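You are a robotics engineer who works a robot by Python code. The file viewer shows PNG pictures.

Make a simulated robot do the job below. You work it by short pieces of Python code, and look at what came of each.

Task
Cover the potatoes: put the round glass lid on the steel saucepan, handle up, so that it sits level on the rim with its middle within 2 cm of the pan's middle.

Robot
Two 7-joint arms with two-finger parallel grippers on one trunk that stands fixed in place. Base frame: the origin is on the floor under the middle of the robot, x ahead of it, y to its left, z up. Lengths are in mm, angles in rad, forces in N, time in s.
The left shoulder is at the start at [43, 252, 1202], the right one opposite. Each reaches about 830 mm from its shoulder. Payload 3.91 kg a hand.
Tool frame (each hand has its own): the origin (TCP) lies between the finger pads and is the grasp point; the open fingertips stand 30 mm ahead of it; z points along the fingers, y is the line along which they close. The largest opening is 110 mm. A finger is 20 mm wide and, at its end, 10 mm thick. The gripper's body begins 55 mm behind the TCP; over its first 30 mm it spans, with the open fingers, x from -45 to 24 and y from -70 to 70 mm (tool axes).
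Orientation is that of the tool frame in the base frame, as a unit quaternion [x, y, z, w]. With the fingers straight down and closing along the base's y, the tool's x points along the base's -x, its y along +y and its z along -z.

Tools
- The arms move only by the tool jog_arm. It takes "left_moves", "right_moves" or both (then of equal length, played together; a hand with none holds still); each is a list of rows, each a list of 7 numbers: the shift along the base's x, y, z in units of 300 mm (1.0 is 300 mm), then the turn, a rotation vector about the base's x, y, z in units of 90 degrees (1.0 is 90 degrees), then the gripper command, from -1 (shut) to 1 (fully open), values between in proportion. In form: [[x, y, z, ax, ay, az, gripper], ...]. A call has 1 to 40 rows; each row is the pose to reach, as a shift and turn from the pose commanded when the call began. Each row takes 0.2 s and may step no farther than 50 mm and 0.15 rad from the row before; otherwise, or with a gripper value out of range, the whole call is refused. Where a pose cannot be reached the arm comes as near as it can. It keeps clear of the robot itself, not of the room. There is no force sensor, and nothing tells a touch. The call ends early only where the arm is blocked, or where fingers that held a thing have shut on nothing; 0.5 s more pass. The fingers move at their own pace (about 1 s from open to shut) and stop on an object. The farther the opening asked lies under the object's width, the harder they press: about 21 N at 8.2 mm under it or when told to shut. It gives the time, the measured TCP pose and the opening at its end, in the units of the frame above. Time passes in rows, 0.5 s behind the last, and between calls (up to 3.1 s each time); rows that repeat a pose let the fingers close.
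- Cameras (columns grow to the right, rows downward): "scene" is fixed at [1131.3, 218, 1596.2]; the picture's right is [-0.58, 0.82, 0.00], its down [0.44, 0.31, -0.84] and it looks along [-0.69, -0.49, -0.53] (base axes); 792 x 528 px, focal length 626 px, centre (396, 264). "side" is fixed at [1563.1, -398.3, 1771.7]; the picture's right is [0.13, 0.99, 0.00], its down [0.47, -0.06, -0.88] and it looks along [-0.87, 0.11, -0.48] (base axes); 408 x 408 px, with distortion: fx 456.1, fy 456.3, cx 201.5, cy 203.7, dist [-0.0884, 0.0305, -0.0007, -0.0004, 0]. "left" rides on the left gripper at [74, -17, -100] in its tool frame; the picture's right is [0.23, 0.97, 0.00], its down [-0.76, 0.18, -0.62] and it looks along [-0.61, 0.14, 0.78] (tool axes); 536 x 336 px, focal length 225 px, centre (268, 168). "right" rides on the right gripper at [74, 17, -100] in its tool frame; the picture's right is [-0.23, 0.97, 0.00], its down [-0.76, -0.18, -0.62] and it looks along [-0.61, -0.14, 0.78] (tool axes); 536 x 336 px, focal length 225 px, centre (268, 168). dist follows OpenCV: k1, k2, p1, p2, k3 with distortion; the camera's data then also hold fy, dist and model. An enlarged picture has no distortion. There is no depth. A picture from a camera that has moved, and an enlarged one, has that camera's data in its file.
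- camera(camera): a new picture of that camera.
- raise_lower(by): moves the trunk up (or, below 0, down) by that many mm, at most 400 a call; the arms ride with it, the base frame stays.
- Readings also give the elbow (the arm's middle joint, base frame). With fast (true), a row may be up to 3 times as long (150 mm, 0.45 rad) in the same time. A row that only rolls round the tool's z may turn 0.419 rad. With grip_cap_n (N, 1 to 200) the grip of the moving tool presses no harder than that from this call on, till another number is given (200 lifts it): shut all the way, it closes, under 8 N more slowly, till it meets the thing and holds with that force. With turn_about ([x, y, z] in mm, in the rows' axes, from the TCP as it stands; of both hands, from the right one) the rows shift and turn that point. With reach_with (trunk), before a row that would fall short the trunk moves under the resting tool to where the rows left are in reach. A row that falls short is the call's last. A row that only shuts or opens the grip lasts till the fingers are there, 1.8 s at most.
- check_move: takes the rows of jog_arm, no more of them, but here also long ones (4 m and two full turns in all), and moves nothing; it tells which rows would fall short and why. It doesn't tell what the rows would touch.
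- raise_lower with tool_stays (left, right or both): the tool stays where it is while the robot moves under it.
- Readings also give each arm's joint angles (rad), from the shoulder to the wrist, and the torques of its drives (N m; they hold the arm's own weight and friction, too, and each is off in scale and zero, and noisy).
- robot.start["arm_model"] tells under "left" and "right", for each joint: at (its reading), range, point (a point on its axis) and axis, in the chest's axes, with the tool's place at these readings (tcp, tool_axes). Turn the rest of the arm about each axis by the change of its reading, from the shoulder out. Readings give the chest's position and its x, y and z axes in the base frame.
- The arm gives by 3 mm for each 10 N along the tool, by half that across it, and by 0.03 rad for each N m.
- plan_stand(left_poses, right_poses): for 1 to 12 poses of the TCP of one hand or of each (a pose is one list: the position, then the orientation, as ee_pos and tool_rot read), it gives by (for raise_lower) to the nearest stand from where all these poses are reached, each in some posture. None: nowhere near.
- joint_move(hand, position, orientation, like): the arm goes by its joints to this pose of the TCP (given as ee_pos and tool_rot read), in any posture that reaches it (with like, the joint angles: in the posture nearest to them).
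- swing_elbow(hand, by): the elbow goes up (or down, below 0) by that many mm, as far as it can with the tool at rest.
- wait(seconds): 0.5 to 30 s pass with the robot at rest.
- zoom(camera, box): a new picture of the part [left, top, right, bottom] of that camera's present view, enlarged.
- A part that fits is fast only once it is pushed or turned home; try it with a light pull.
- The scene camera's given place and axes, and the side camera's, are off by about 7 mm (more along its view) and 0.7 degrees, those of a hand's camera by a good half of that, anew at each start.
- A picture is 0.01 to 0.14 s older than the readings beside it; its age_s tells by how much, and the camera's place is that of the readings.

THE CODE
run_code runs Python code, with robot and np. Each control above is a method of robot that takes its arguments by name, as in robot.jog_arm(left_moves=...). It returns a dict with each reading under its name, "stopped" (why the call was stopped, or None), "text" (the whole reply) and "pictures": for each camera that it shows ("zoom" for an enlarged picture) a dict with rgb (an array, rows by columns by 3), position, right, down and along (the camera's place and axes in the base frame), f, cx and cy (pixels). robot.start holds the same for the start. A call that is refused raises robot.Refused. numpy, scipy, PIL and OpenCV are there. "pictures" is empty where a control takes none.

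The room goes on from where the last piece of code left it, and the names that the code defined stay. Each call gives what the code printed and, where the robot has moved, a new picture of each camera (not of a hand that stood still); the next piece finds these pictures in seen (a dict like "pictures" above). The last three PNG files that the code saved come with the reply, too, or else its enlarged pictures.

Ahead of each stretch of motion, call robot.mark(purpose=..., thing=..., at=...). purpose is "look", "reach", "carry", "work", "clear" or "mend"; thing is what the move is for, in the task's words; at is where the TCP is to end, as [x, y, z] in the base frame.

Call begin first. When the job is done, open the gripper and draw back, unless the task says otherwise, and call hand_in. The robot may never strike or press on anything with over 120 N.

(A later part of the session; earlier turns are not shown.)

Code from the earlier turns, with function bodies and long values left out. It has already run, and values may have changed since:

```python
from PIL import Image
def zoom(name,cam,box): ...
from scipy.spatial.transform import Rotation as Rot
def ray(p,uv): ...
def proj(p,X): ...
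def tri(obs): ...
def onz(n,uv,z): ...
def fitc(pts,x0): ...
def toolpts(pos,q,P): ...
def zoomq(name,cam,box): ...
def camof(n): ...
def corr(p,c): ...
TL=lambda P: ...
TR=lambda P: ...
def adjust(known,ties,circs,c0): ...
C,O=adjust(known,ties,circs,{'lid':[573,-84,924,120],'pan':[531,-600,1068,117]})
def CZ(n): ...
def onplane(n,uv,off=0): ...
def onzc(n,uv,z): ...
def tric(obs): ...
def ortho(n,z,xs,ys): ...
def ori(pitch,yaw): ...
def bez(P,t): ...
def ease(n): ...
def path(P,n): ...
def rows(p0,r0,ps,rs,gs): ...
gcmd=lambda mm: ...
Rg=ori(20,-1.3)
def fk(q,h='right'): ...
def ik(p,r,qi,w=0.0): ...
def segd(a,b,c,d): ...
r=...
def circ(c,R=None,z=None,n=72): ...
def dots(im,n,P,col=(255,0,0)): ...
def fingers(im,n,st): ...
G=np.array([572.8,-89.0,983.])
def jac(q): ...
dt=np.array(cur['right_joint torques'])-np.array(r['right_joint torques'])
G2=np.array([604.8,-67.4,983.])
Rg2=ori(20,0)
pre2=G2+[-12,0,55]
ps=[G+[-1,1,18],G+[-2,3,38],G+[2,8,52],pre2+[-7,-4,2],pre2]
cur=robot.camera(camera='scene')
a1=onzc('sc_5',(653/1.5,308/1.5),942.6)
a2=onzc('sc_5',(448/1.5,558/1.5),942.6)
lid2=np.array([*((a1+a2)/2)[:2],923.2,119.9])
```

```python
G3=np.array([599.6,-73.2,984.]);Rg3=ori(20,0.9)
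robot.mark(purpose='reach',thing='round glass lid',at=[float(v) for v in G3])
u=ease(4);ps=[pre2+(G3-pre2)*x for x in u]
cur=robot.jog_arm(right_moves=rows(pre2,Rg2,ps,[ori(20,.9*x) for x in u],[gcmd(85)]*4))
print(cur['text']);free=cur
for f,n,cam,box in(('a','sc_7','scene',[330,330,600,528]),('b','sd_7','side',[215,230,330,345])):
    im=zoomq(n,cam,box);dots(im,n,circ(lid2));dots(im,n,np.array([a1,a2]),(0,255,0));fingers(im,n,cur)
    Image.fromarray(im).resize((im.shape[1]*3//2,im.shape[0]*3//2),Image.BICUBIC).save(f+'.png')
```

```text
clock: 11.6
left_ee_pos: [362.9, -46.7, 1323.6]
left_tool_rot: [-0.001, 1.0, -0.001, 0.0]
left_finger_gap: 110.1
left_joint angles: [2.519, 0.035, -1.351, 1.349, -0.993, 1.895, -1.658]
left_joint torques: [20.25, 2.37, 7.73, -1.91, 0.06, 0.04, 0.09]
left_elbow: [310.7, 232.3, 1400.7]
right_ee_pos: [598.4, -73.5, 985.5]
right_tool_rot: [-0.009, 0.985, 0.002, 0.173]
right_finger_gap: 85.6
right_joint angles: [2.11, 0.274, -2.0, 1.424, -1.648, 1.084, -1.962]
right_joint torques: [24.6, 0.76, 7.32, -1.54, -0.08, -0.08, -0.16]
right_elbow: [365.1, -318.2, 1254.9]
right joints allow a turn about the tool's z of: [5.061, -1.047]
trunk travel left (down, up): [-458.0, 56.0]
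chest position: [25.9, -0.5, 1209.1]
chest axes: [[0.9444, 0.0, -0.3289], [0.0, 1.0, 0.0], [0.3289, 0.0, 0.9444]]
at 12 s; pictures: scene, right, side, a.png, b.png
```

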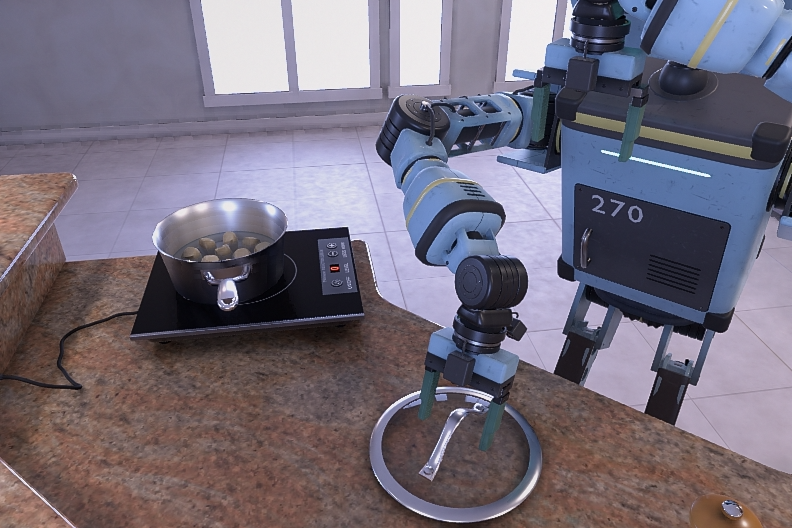

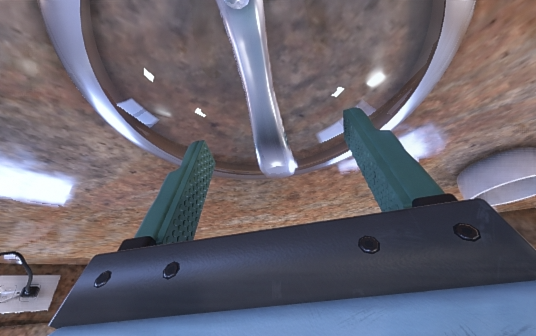

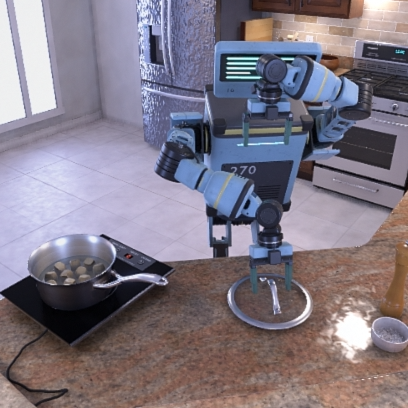

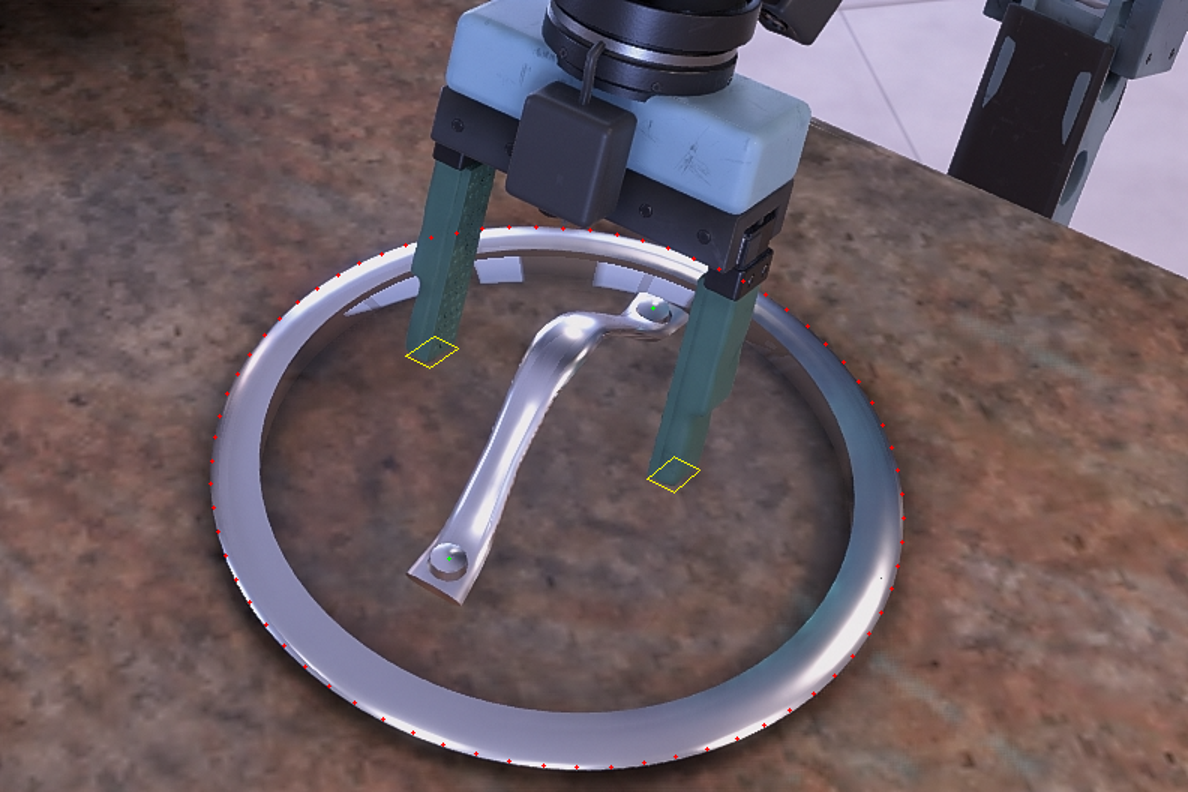

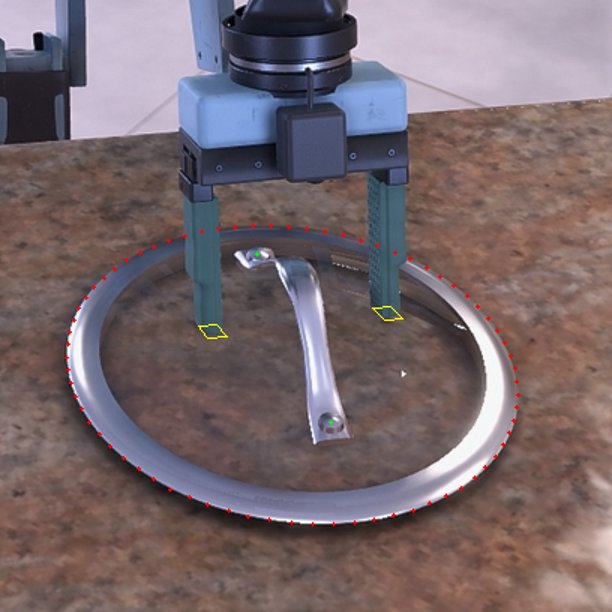

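```python
cur=robot.jog_arm(right_moves=[[0,0,0,0,0,0,-1]])
print(cur['text']);grip=cur
for f,n,cam,box in(('a','sc_8','scene',[330,330,600,528]),('b','sd_8','side',[215,230,330,345])):
    im=zoomq(n,cam,box);dots(im,n,circ(lid2));dots(im,n,np.array([a1,a2]),(0,255,0))
    Image.fromarray(im).save(f+'.png')
im=zoomq('sc_p8','scene',[130,175,310,325]);dots(im,'sc_p8',circ(O['pan']));Image.fromarray(im).save('c.png')
```

```text
clock: 12.6
left_ee_pos: [362.9, -46.6, 1323.6]
left_tool_rot: [-0.001, 1.0, -0.001, 0.0]
left_finger_gap: 110.1
left_joint angles: [2.519, 0.035, -1.351, 1.349, -0.993, 1.894, -1.658]
left_joint torques: [20.33, 2.19, 7.84, -1.86, 0.09, 0.04, 0.13]
left_elbow: [310.7, 232.3, 1400.7]
right_ee_pos: [598.3, -73.3, 985.8]
right_tool_rot: [-0.009, 0.985, 0.002, 0.173]
right_finger_gap: 19.8
right_joint angles: [2.11, 0.274, -2.0, 1.424, -1.646, 1.084, -1.962]
right_joint torques: [24.53, 0.68, 6.96, -1.78, -0.19, -0.05, -0.11]
right_elbow: [364.6, -314.9, 1255.6]
right joints allow a turn about the tool's z of: [5.061, -1.047]
trunk travel left (down, up): [-458.0, 56.0]
chest position: [25.8, -0.4, 1209.1]
chest axes: [[0.9444, 0.0, -0.3289], [0.0, 1.0, 0.0], [0.3289, 0.0, 0.9444]]
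at 13 s; pictures: scene, right, side, a.png, b.png, c.png
```

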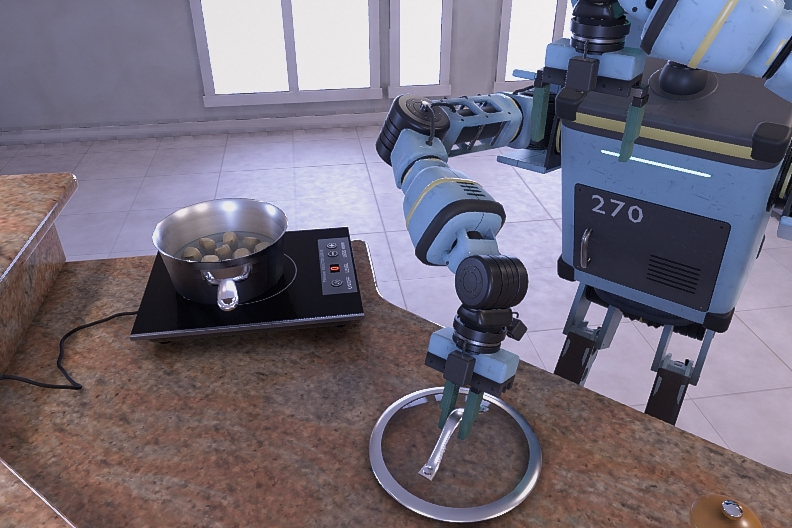

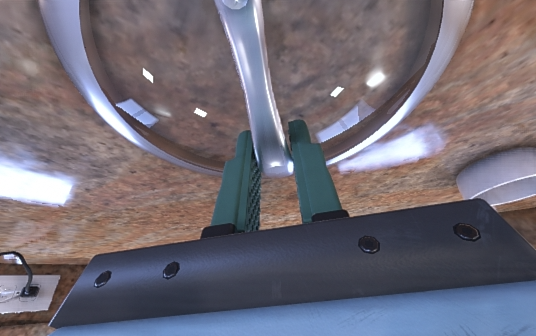

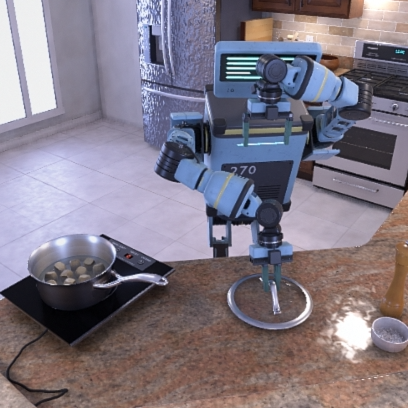

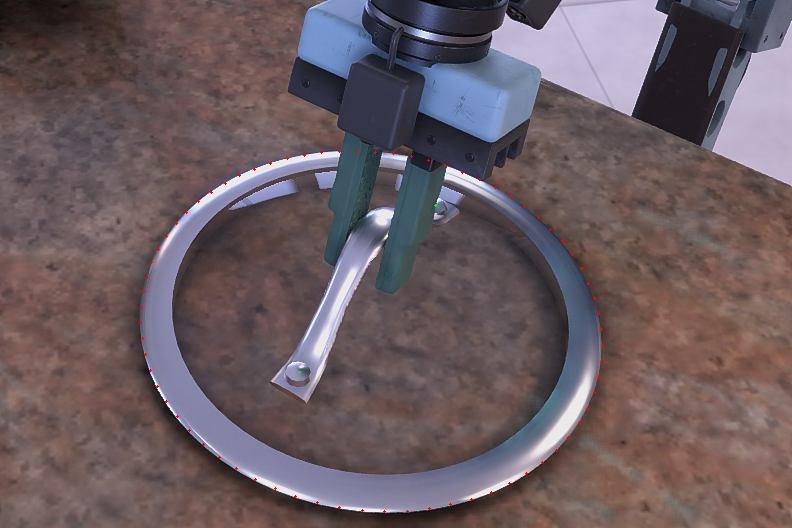

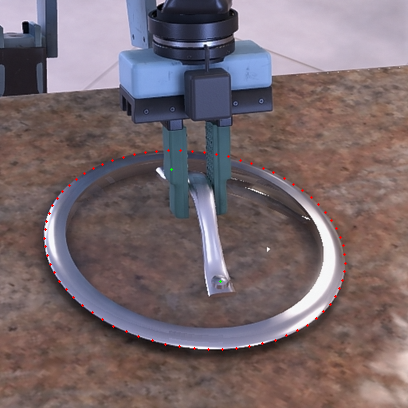

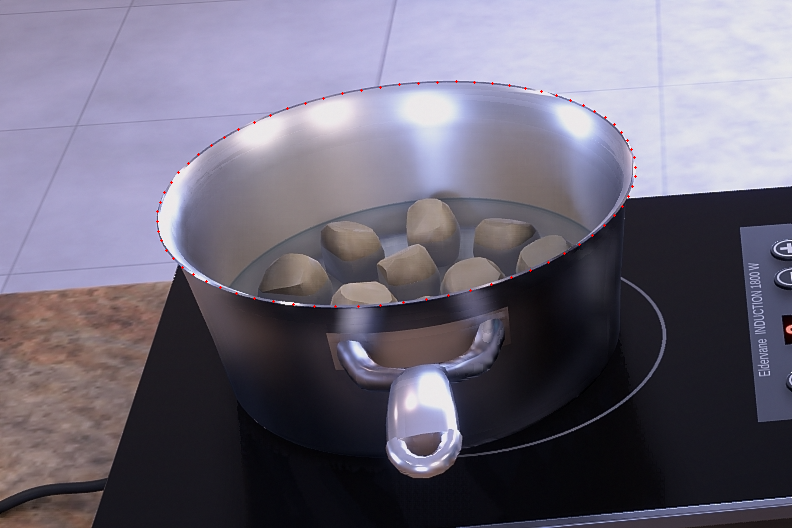

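```python
YAW=-35
Rp=ori(20,YAW)
off=Rot.from_euler('z',YAW,degrees=True).apply([1.5,-1.5,0])
H=np.array([O['pan'][0]-off[0],O['pan'][1]-off[1],1176.])
psC,uC=path([G3,G3+[0,0,130],[560,-150,1250],[535,-420,1225],H+[0,25,45],H],24)
rsC=[ori(20,0.9+(YAW-0.9)*np.clip((x-.08)/.9,0,1)) for x in uC]
obs=np.vstack([circ(O['pan']),np.linspace([606,-516,1065],[690,-408,1125],10),np.linspace([690,-408,1125],[730,-355,1122],5)])
for p in psC:
    dr=np.maximum(np.linalg.norm(obs[:,:2]-p[:2],axis=1)-122,0);dz=np.maximum(np.abs(obs[:,2]-(p[2]-62))-10,0)
    print(p.round(),round(np.hypot(dr,dz).min()))
rowsC=rows(G3,Rg3,psC,rsC,[-1]*24)
print(np.linalg.norm(np.diff(np.vstack([G3,psC]),axis=0),axis=1).max())
print(robot.check_move(right_moves=rowsC+rows(G3,Rg3,[H-[0,0,48],H+[-30,20,50]],[Rp,Rp],[-1,-1]))['text'])
```

```text
[599. -73. 995.] 260
[ 599.  -74. 1010.] 249
[ 598.  -77. 1029.] 236
[ 596.  -83. 1051.] 219
[ 593.  -92. 1075.] 201
[ 589. -106. 1100.] 180
[ 584. -126. 1124.] 158
[ 578. -151. 1146.] 135
[ 573. -180. 1165.] 114
[ 567. -212. 1181.] 95
[ 562. -247. 1193.] 77
[ 557. -283. 1202.] 60
[ 553. -319. 1209.] 43
[ 549. -356. 1213.] 33
[ 545. -392. 1215.] 30
[ 542. -427. 1216.] 30
[ 540. -461. 1215.] 34
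[ 538. -492. 1213.] 37
[ 537. -521. 1209.] 41
[ 535. -547. 1205.] 43
[ 535. -569. 1199.] 44
[ 534. -587. 1192.] 43
[ 534. -599. 1184.] 39
[ 534. -606. 1176.] 33
37.55528702951628
every row is in reach
at 13 s; pictures: scene, side
```

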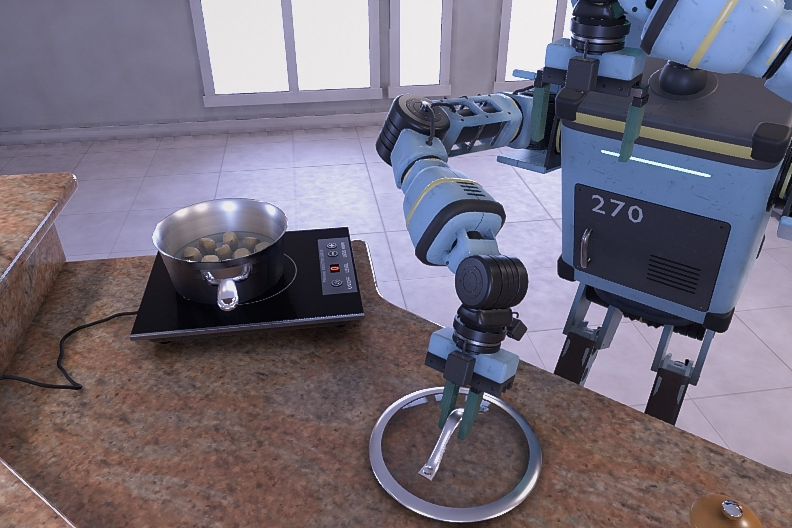

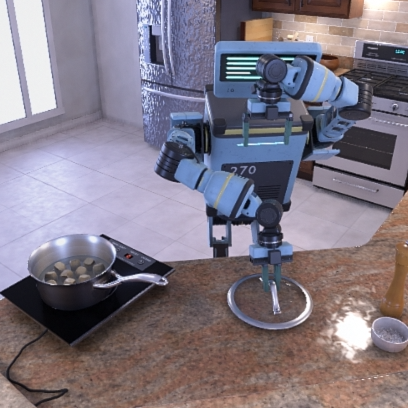

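```python
psC,uC=path([G3,G3+[0,0,130],[555,-150,1255],[505,-420,1240],H+[0,25,50],H],24)
rowsC=rows(G3,Rg3,psC,rsC,[-1]*24)
chk=robot.check_move(right_moves=rowsC)['text'];print(chk)
if 'every row' in chk:
    robot.mark(purpose='carry',thing='round glass lid',at=[float(H[0]),float(H[1]),1135.])
    cur=robot.jog_arm(right_moves=rowsC);print(cur['text']);hov=cur
    for f,n,cam,box in(('a','sc_9','scene',[110,140,335,290]),('b','sd_9','side',[10,185,130,305])):
        im=zoomq(n,cam,box);dots(im,n,circ(O['pan']))
        c=np.array(cur['right_ee_pos'])+Rot.from_euler('z',YAW,degrees=True).apply([2.5,-1.5,-62.5])
        dots(im,n,circ([*c,119.9]),(0,255,0))
        Image.fromarray(im).resize((im.shape[1]*2,im.shape[0]*2),Image.BICUBIC).save(f+'.png')
```

```text
every row is in reach
clock: 17.9
left_ee_pos: [362.1, -47.8, 1323.0]
left_tool_rot: [-0.001, 1.0, -0.001, 0.0]
left_finger_gap: 110.1
left_joint angles: [2.519, 0.037, -1.351, 1.351, -0.993, 1.894, -1.658]
left_joint torques: [20.61, 1.97, 7.82, -1.87, 0.07, 0.04, 0.1]
left_elbow: [310.7, 232.3, 1400.7]
right_ee_pos: [533.9, -605.2, 1175.1]
right_tool_rot: [0.296, 0.939, -0.051, 0.166]
right_finger_gap: 19.8
right_joint angles: [2.545, 1.15, -2.04, 1.21, -1.585, 1.487, -2.525]
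right_joint torques: [19.24, -10.99, 8.49, -1.34, -0.22, -0.7, -0.17]
right_elbow: [180.3, -542.3, 1288.9]
right joints allow a turn about the tool's z of: [5.411, -0.349]
trunk travel left (down, up): [-458.0, 56.0]
chest position: [25.9, -1.0, 1209.3]
chest axes: [[0.9446, 0.0001, -0.3283], [0.0, 1.0, 0.0004], [0.3283, -0.0004, 0.9446]]
at 18 s; pictures: scene, right, side, a.png, b.png
```

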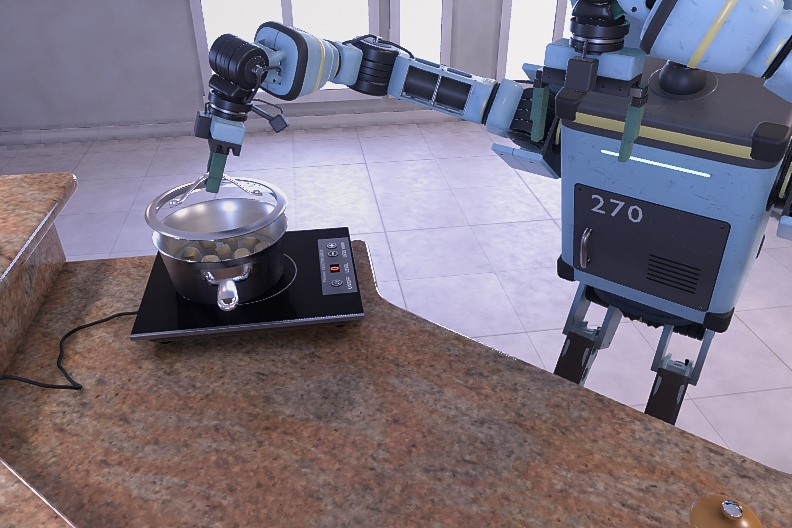

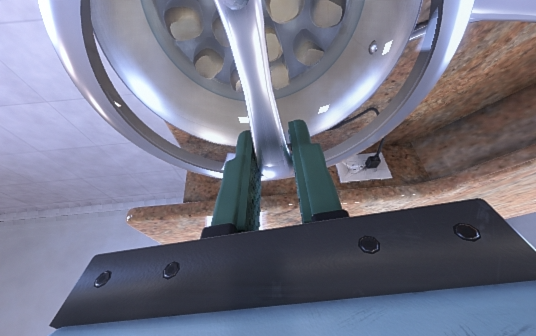

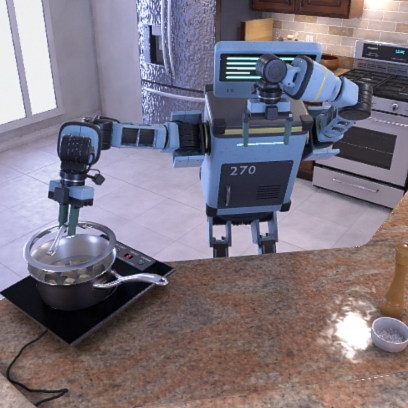

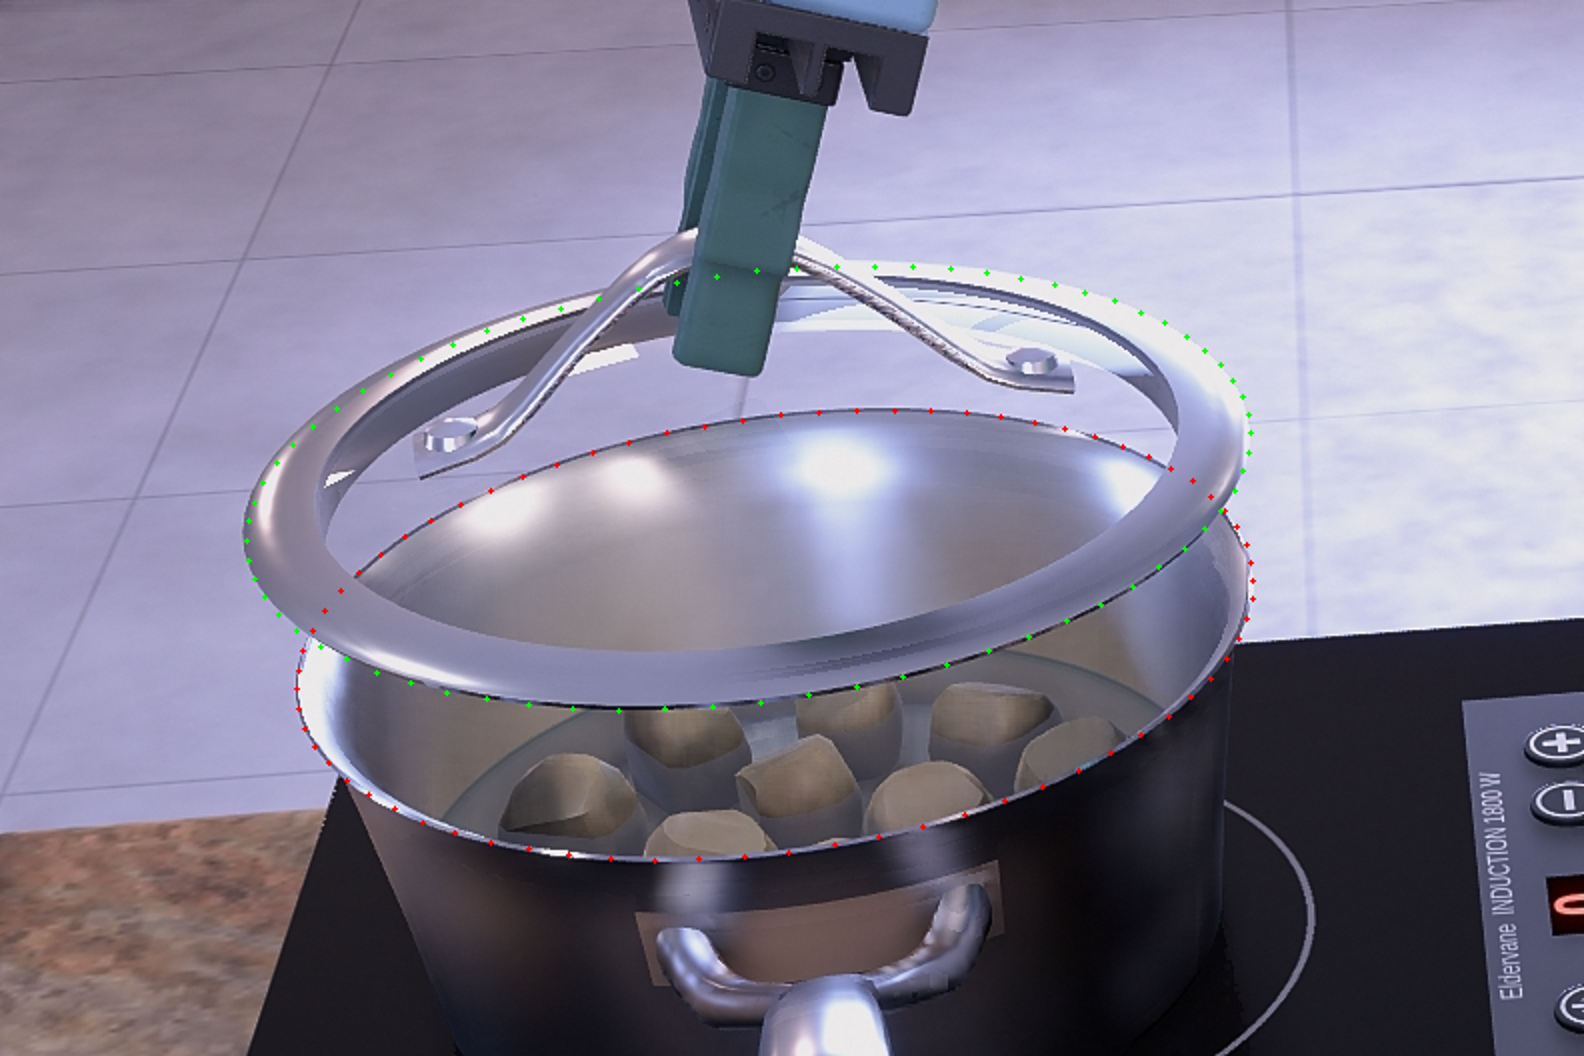

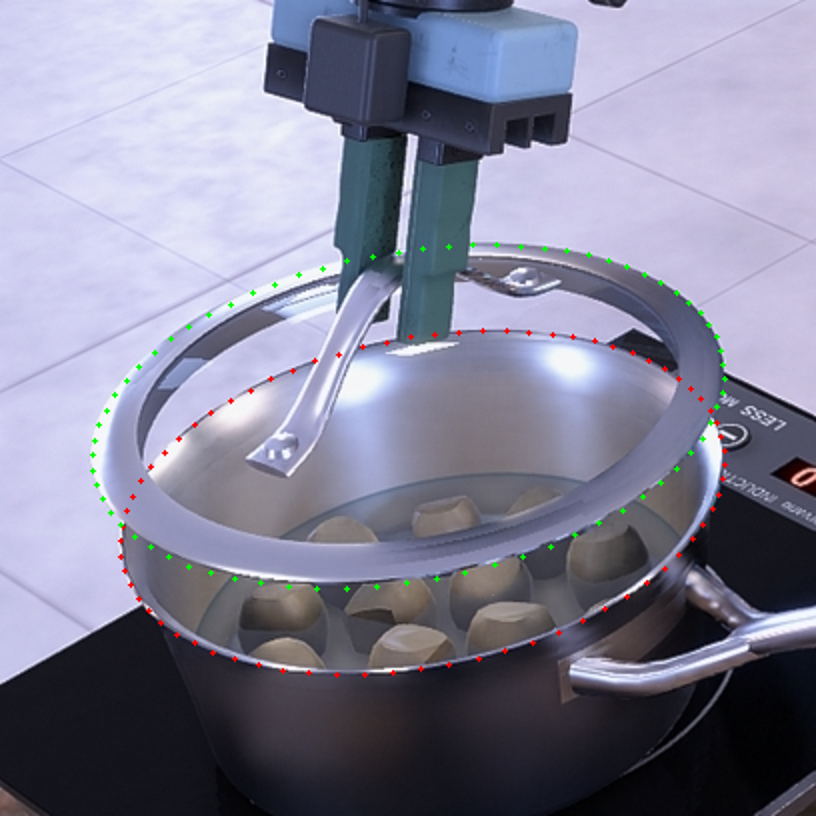

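```python
b1=tric([('sc_9',(1031/2,357/2)),('sd_9',(524/2,277/2))]);b2=tric([('sc_9',(450/2,430/2)),('sd_9',(281/2,443/2))])
m=(b1[0]+b2[0])/2;print(b1,b2,m,O['pan'])
if np.linalg.norm(m[:2]-O['pan'][:2])<4:
    d=np.r_[0.5*(O['pan'][:2]-m[:2])+0.5*(O['pan'][:2]-c[:2]),-41.];print(d)
    PL=H+d
    robot.mark(purpose='carry',thing='round glass lid',at=[float(v) for v in PL])
    ps=[H+d*[min(1,2*x),min(1,2*x),x] for x in(.2,.48,.7,.84,.93,1)]
    cur=robot.jog_arm(right_moves=rows(H,Rp,ps,[Rp]*6,[-1]*6));print(cur['text'])
    dt=np.array(cur['right_joint torques'])-np.array(hov['right_joint torques'])
    print('force change',np.linalg.lstsq(jac(cur['right_joint angles']),dt,rcond=None)[0])
    for f,n,cam,box in(('a','sc_10','scene',[110,150,335,300]),('b','sd_10','side',[10,195,130,315])):
        im=zoomq(n,cam,box);dots(im,n,circ(O['pan'],119.9,1073),(0,255,0))
        Image.fromarray(im).resize((im.shape[1]*2,im.shape[0]*2),Image.BICUBIC).save(f+'.png')
```

```text
(array([ 478.595, -568.08 , 1131.814]), array([0.113, 0.113])) (array([ 591.971, -646.752, 1134.539]), array([0.431, 0.431])) [ 535.283 -607.416 1133.176] [ 534.496 -608.469 1070.664  116.935]
[ -0.689  -0.83  -41.   ]
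clock: 19.5
left_ee_pos: [361.9, -47.4, 1322.9]
left_tool_rot: [-0.001, 1.0, -0.001, 0.0]
left_finger_gap: 110.1
left_joint angles: [2.517, 0.037, -1.351, 1.351, -0.993, 1.894, -1.658]
left_joint torques: [19.79, 2.4, 7.74, -1.71, 0.07, 0.02, 0.09]
left_elbow: [310.7, 232.3, 1400.7]
right_ee_pos: [533.0, -605.9, 1138.2]
right_tool_rot: [0.296, 0.939, -0.052, 0.167]
right_finger_gap: 19.8
right_joint angles: [2.48, 1.192, -2.046, 1.271, -1.607, 1.412, -2.489]
right_joint torques: [17.15, -8.6, 7.83, -0.83, -0.04, -0.52, -0.13]
right_elbow: [173.5, -552.0, 1272.2]
right joints allow a turn about the tool's z of: [5.411, -0.524]
trunk travel left (down, up): [-458.0, 56.0]
chest position: [25.7, -0.5, 1209.4]
chest axes: [[0.9447, 0.0, -0.328], [0.0, 1.0, 0.0], [0.328, 0.0, 0.9447]]
force change [-3.486 -0.044 -3.091]
at 19 s; pictures: scene, right, side, a.png, b.png
```

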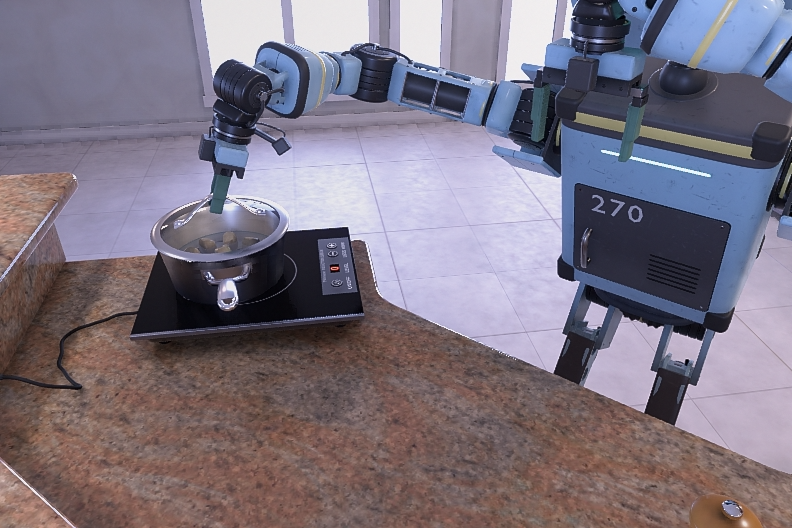

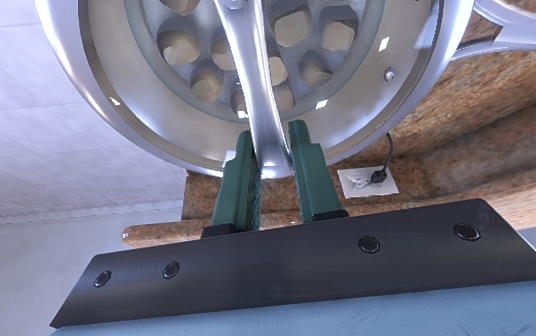

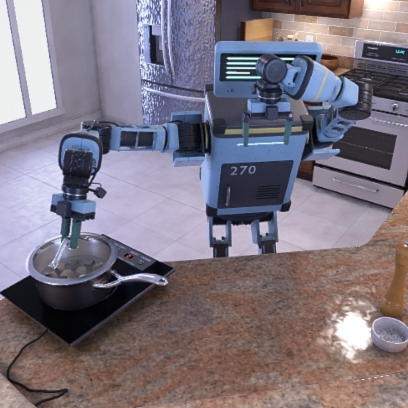

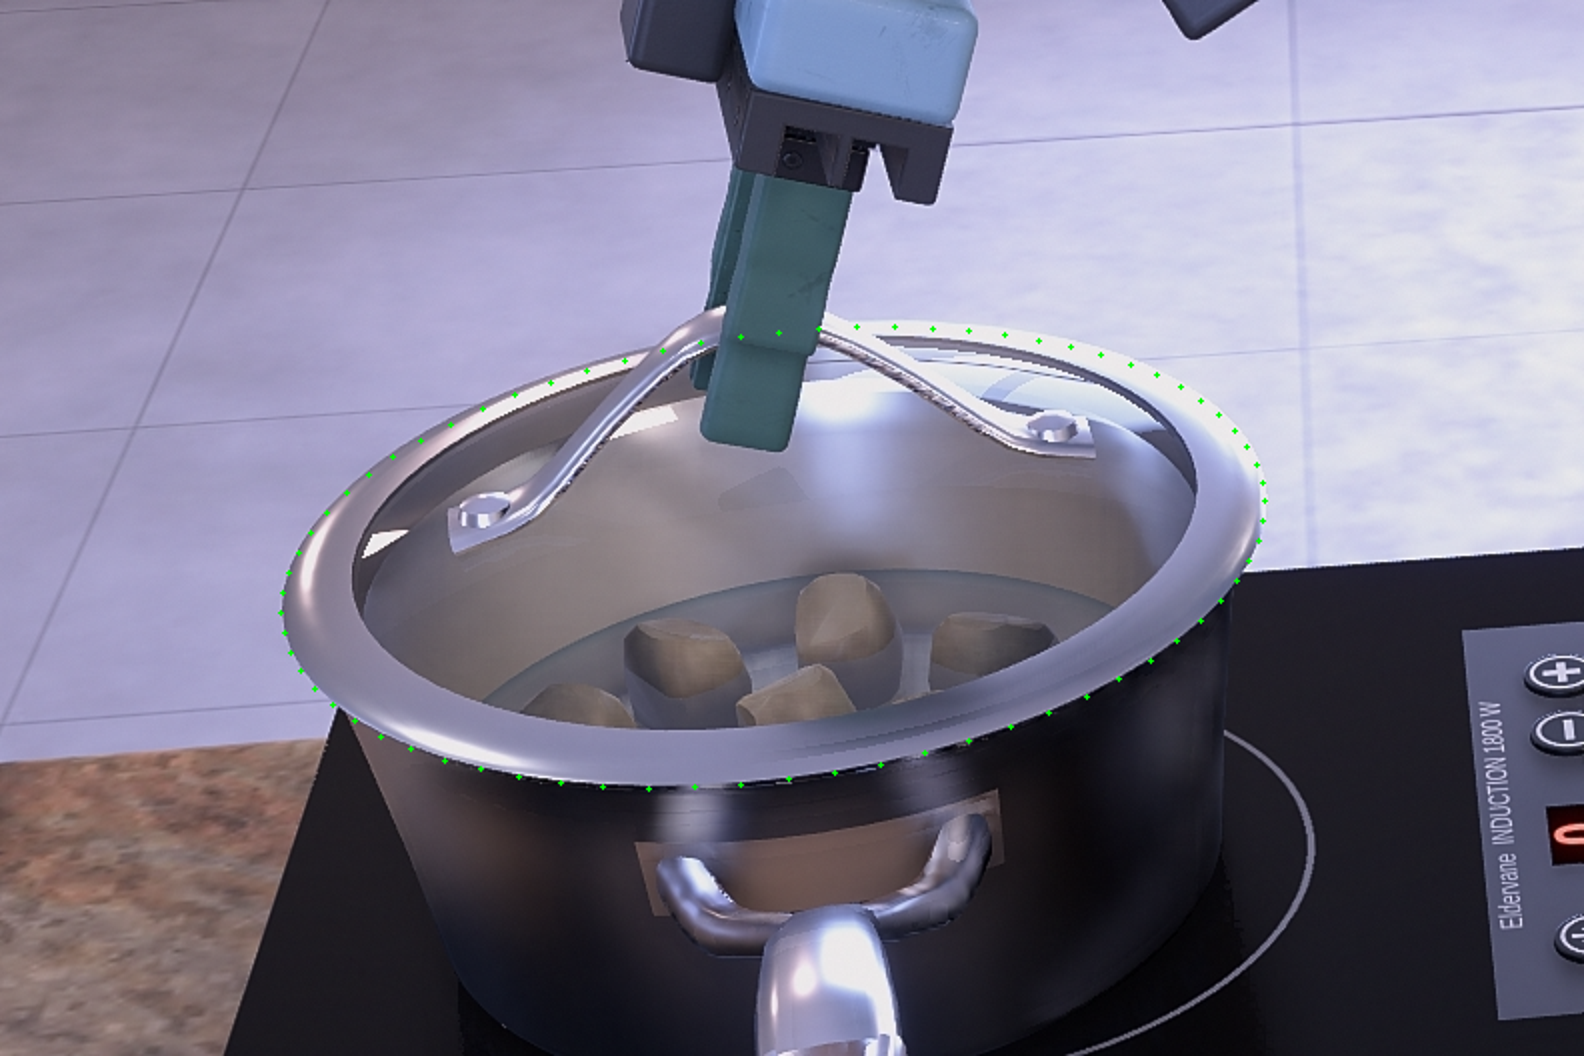

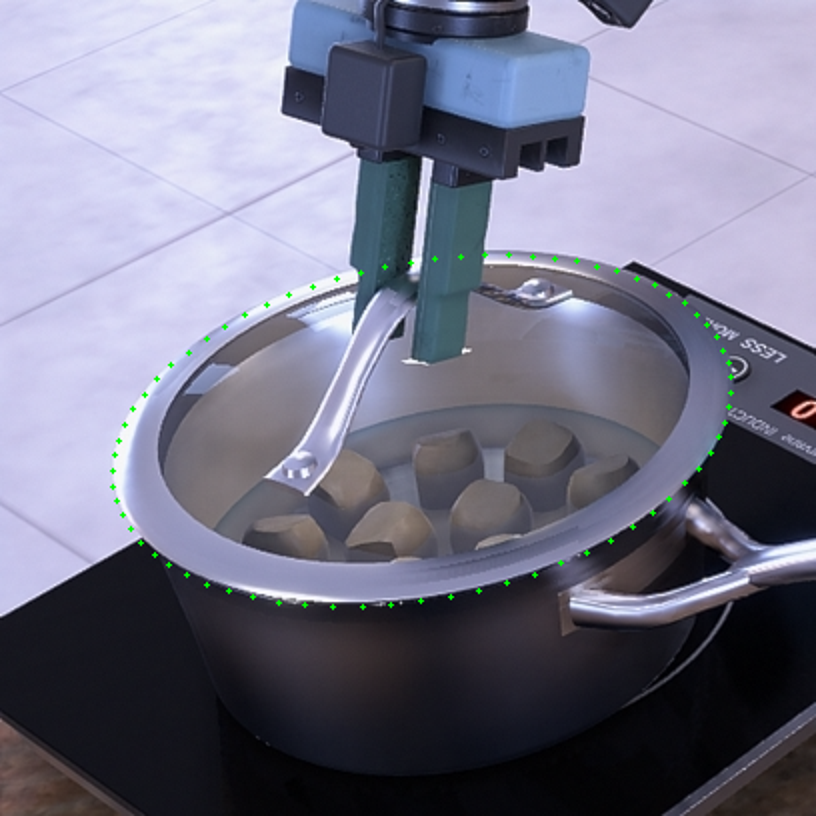

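```python
E=PL+np.array([-70,49,125.])
ps,u=path([PL,PL+[-8,6,65],E],7)
rr=rows(PL,Rp,[PL]+list(ps),[Rp]*8,[gcmd(65)]+[gcmd(min(110,65+15*(i+1))) for i in range(7)])
chk=robot.check_move(right_moves=rr)['text'];print(chk)
if 'every row' in chk:
    robot.mark(purpose='clear',thing='round glass lid',at=[float(v) for v in E])
    cur=robot.jog_arm(right_moves=rr);print(cur['text'])
    for f,n,cam,box in(('a','sc_11','scene',[110,165,335,315]),('b','sd_11','side',[10,205,130,325])):
        im=zoomq(n,cam,box);dots(im,n,circ(O['pan'],119.9,1075),(0,255,0))
        Image.fromarray(im).resize((im.shape[1]*2,im.shape[0]*2),Image.BICUBIC).save(f+'.png')
```

```text
every row is in reach
clock: 22.1
left_ee_pos: [362.0, -47.3, 1322.8]
left_tool_rot: [-0.001, 1.0, -0.001, 0.0]
left_finger_gap: 110.1
left_joint angles: [2.519, 0.037, -1.351, 1.351, -0.993, 1.894, -1.658]
left_joint torques: [21.02, 2.78, 7.84, -1.74, 0.07, 0.05, 0.07]
left_elbow: [310.7, 232.3, 1400.7]
right_ee_pos: [463.5, -557.3, 1259.6]
right_tool_rot: [0.296, 0.939, -0.052, 0.167]
right_finger_gap: 109.7
right_joint angles: [2.733, 1.246, -1.908, 1.487, -1.618, 1.796, -2.375]
right_joint torques: [12.85, -11.63, 6.91, -0.79, -0.05, -0.39, -0.17]
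right_elbow: [140.0, -553.6, 1295.5]
right joints allow a turn about the tool's z of: [5.236, -0.524]
trunk travel left (down, up): [-458.0, 56.0]
chest position: [25.8, -0.5, 1209.3]
chest axes: [[0.9445, 0.0, -0.3284], [0.0, 1.0, 0.0], [0.3284, 0.0, 0.9445]]
at 22 s; pictures: scene, right, side, a.png, b.png
```

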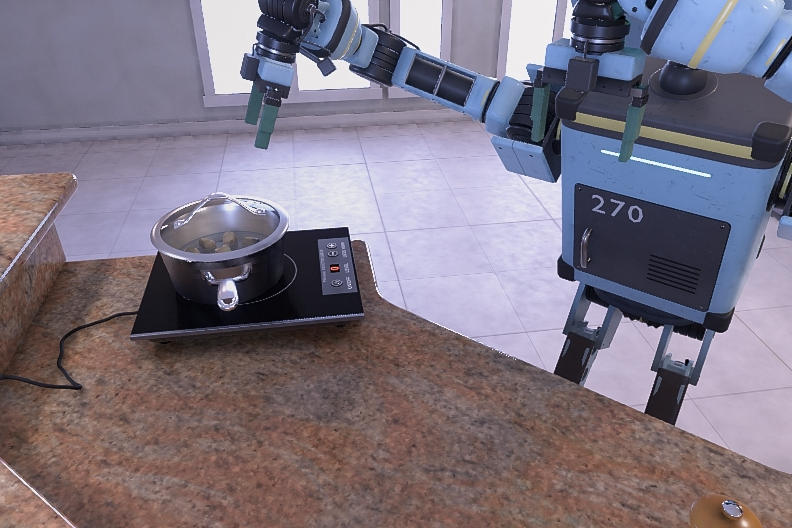

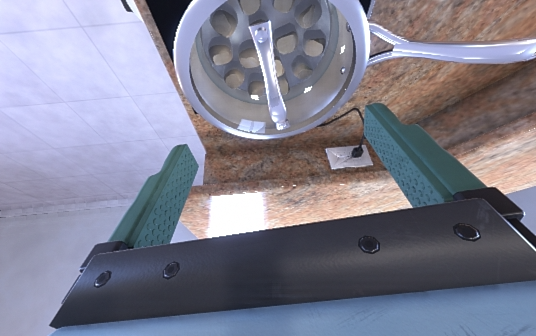

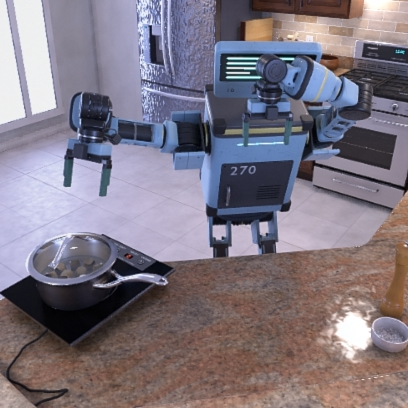

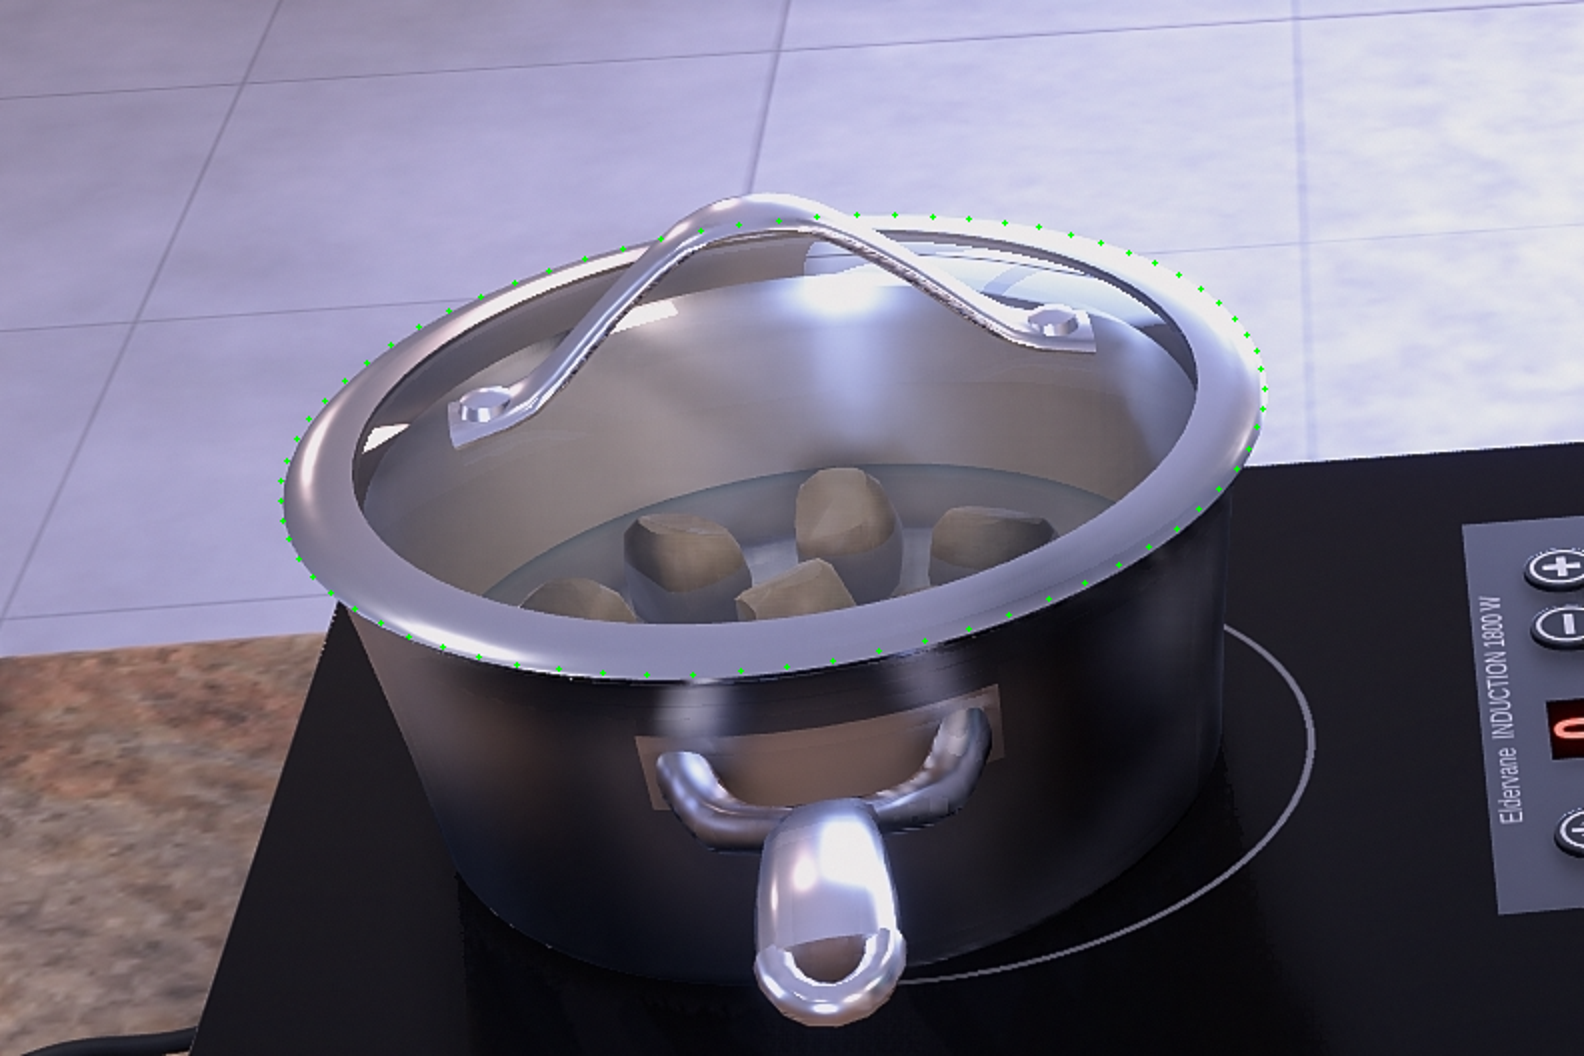

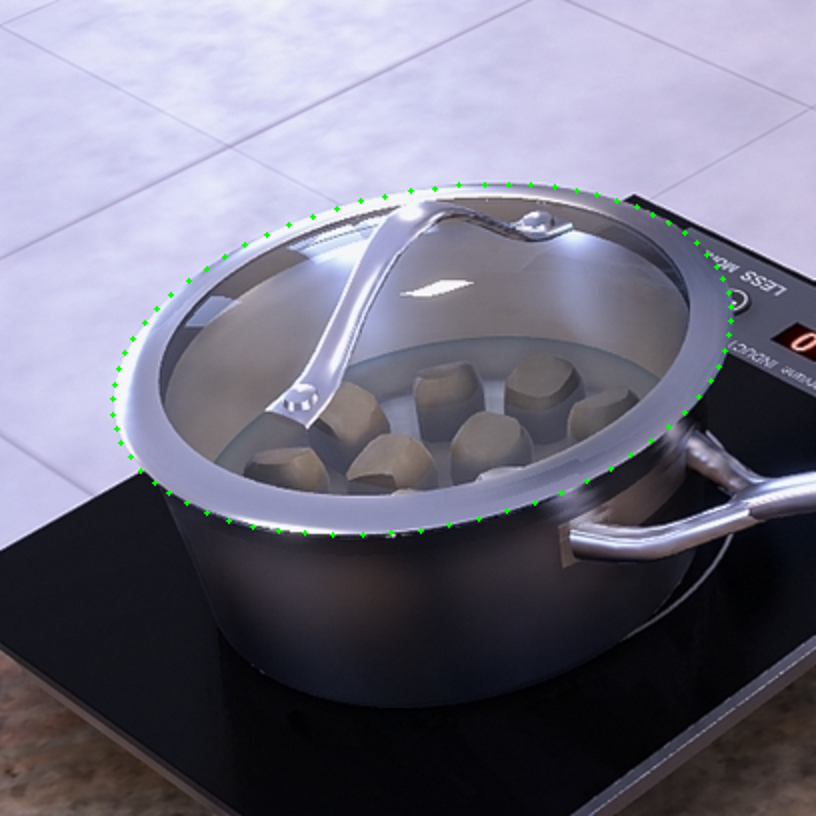

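```python
b1=tric([('sc_11',(1052/2,319/2)),('sd_11',(537/2,221/2))]);b2=tric([('sc_11',(484/2,399/2)),('sd_11',(300/2,395/2))])
m=(b1[0]+b2[0])/2;print(b1,b2,'offset',m[:2]-O['pan'][:2],'tilt deg',np.degrees((b2[0][2]-b1[0][2])/137.5))
```

```text
(array([ 477.889, -567.841, 1093.204]), array([0.165, 0.165])) (array([ 591.182, -646.757, 1094.531]), array([0.162, 0.162])) offset [0.039 1.17 ] tilt deg 0.553313218500329
at 22 s; pictures: none, as the robot has not moved
```

Request:
hand_in()

```text
Handed in.
```

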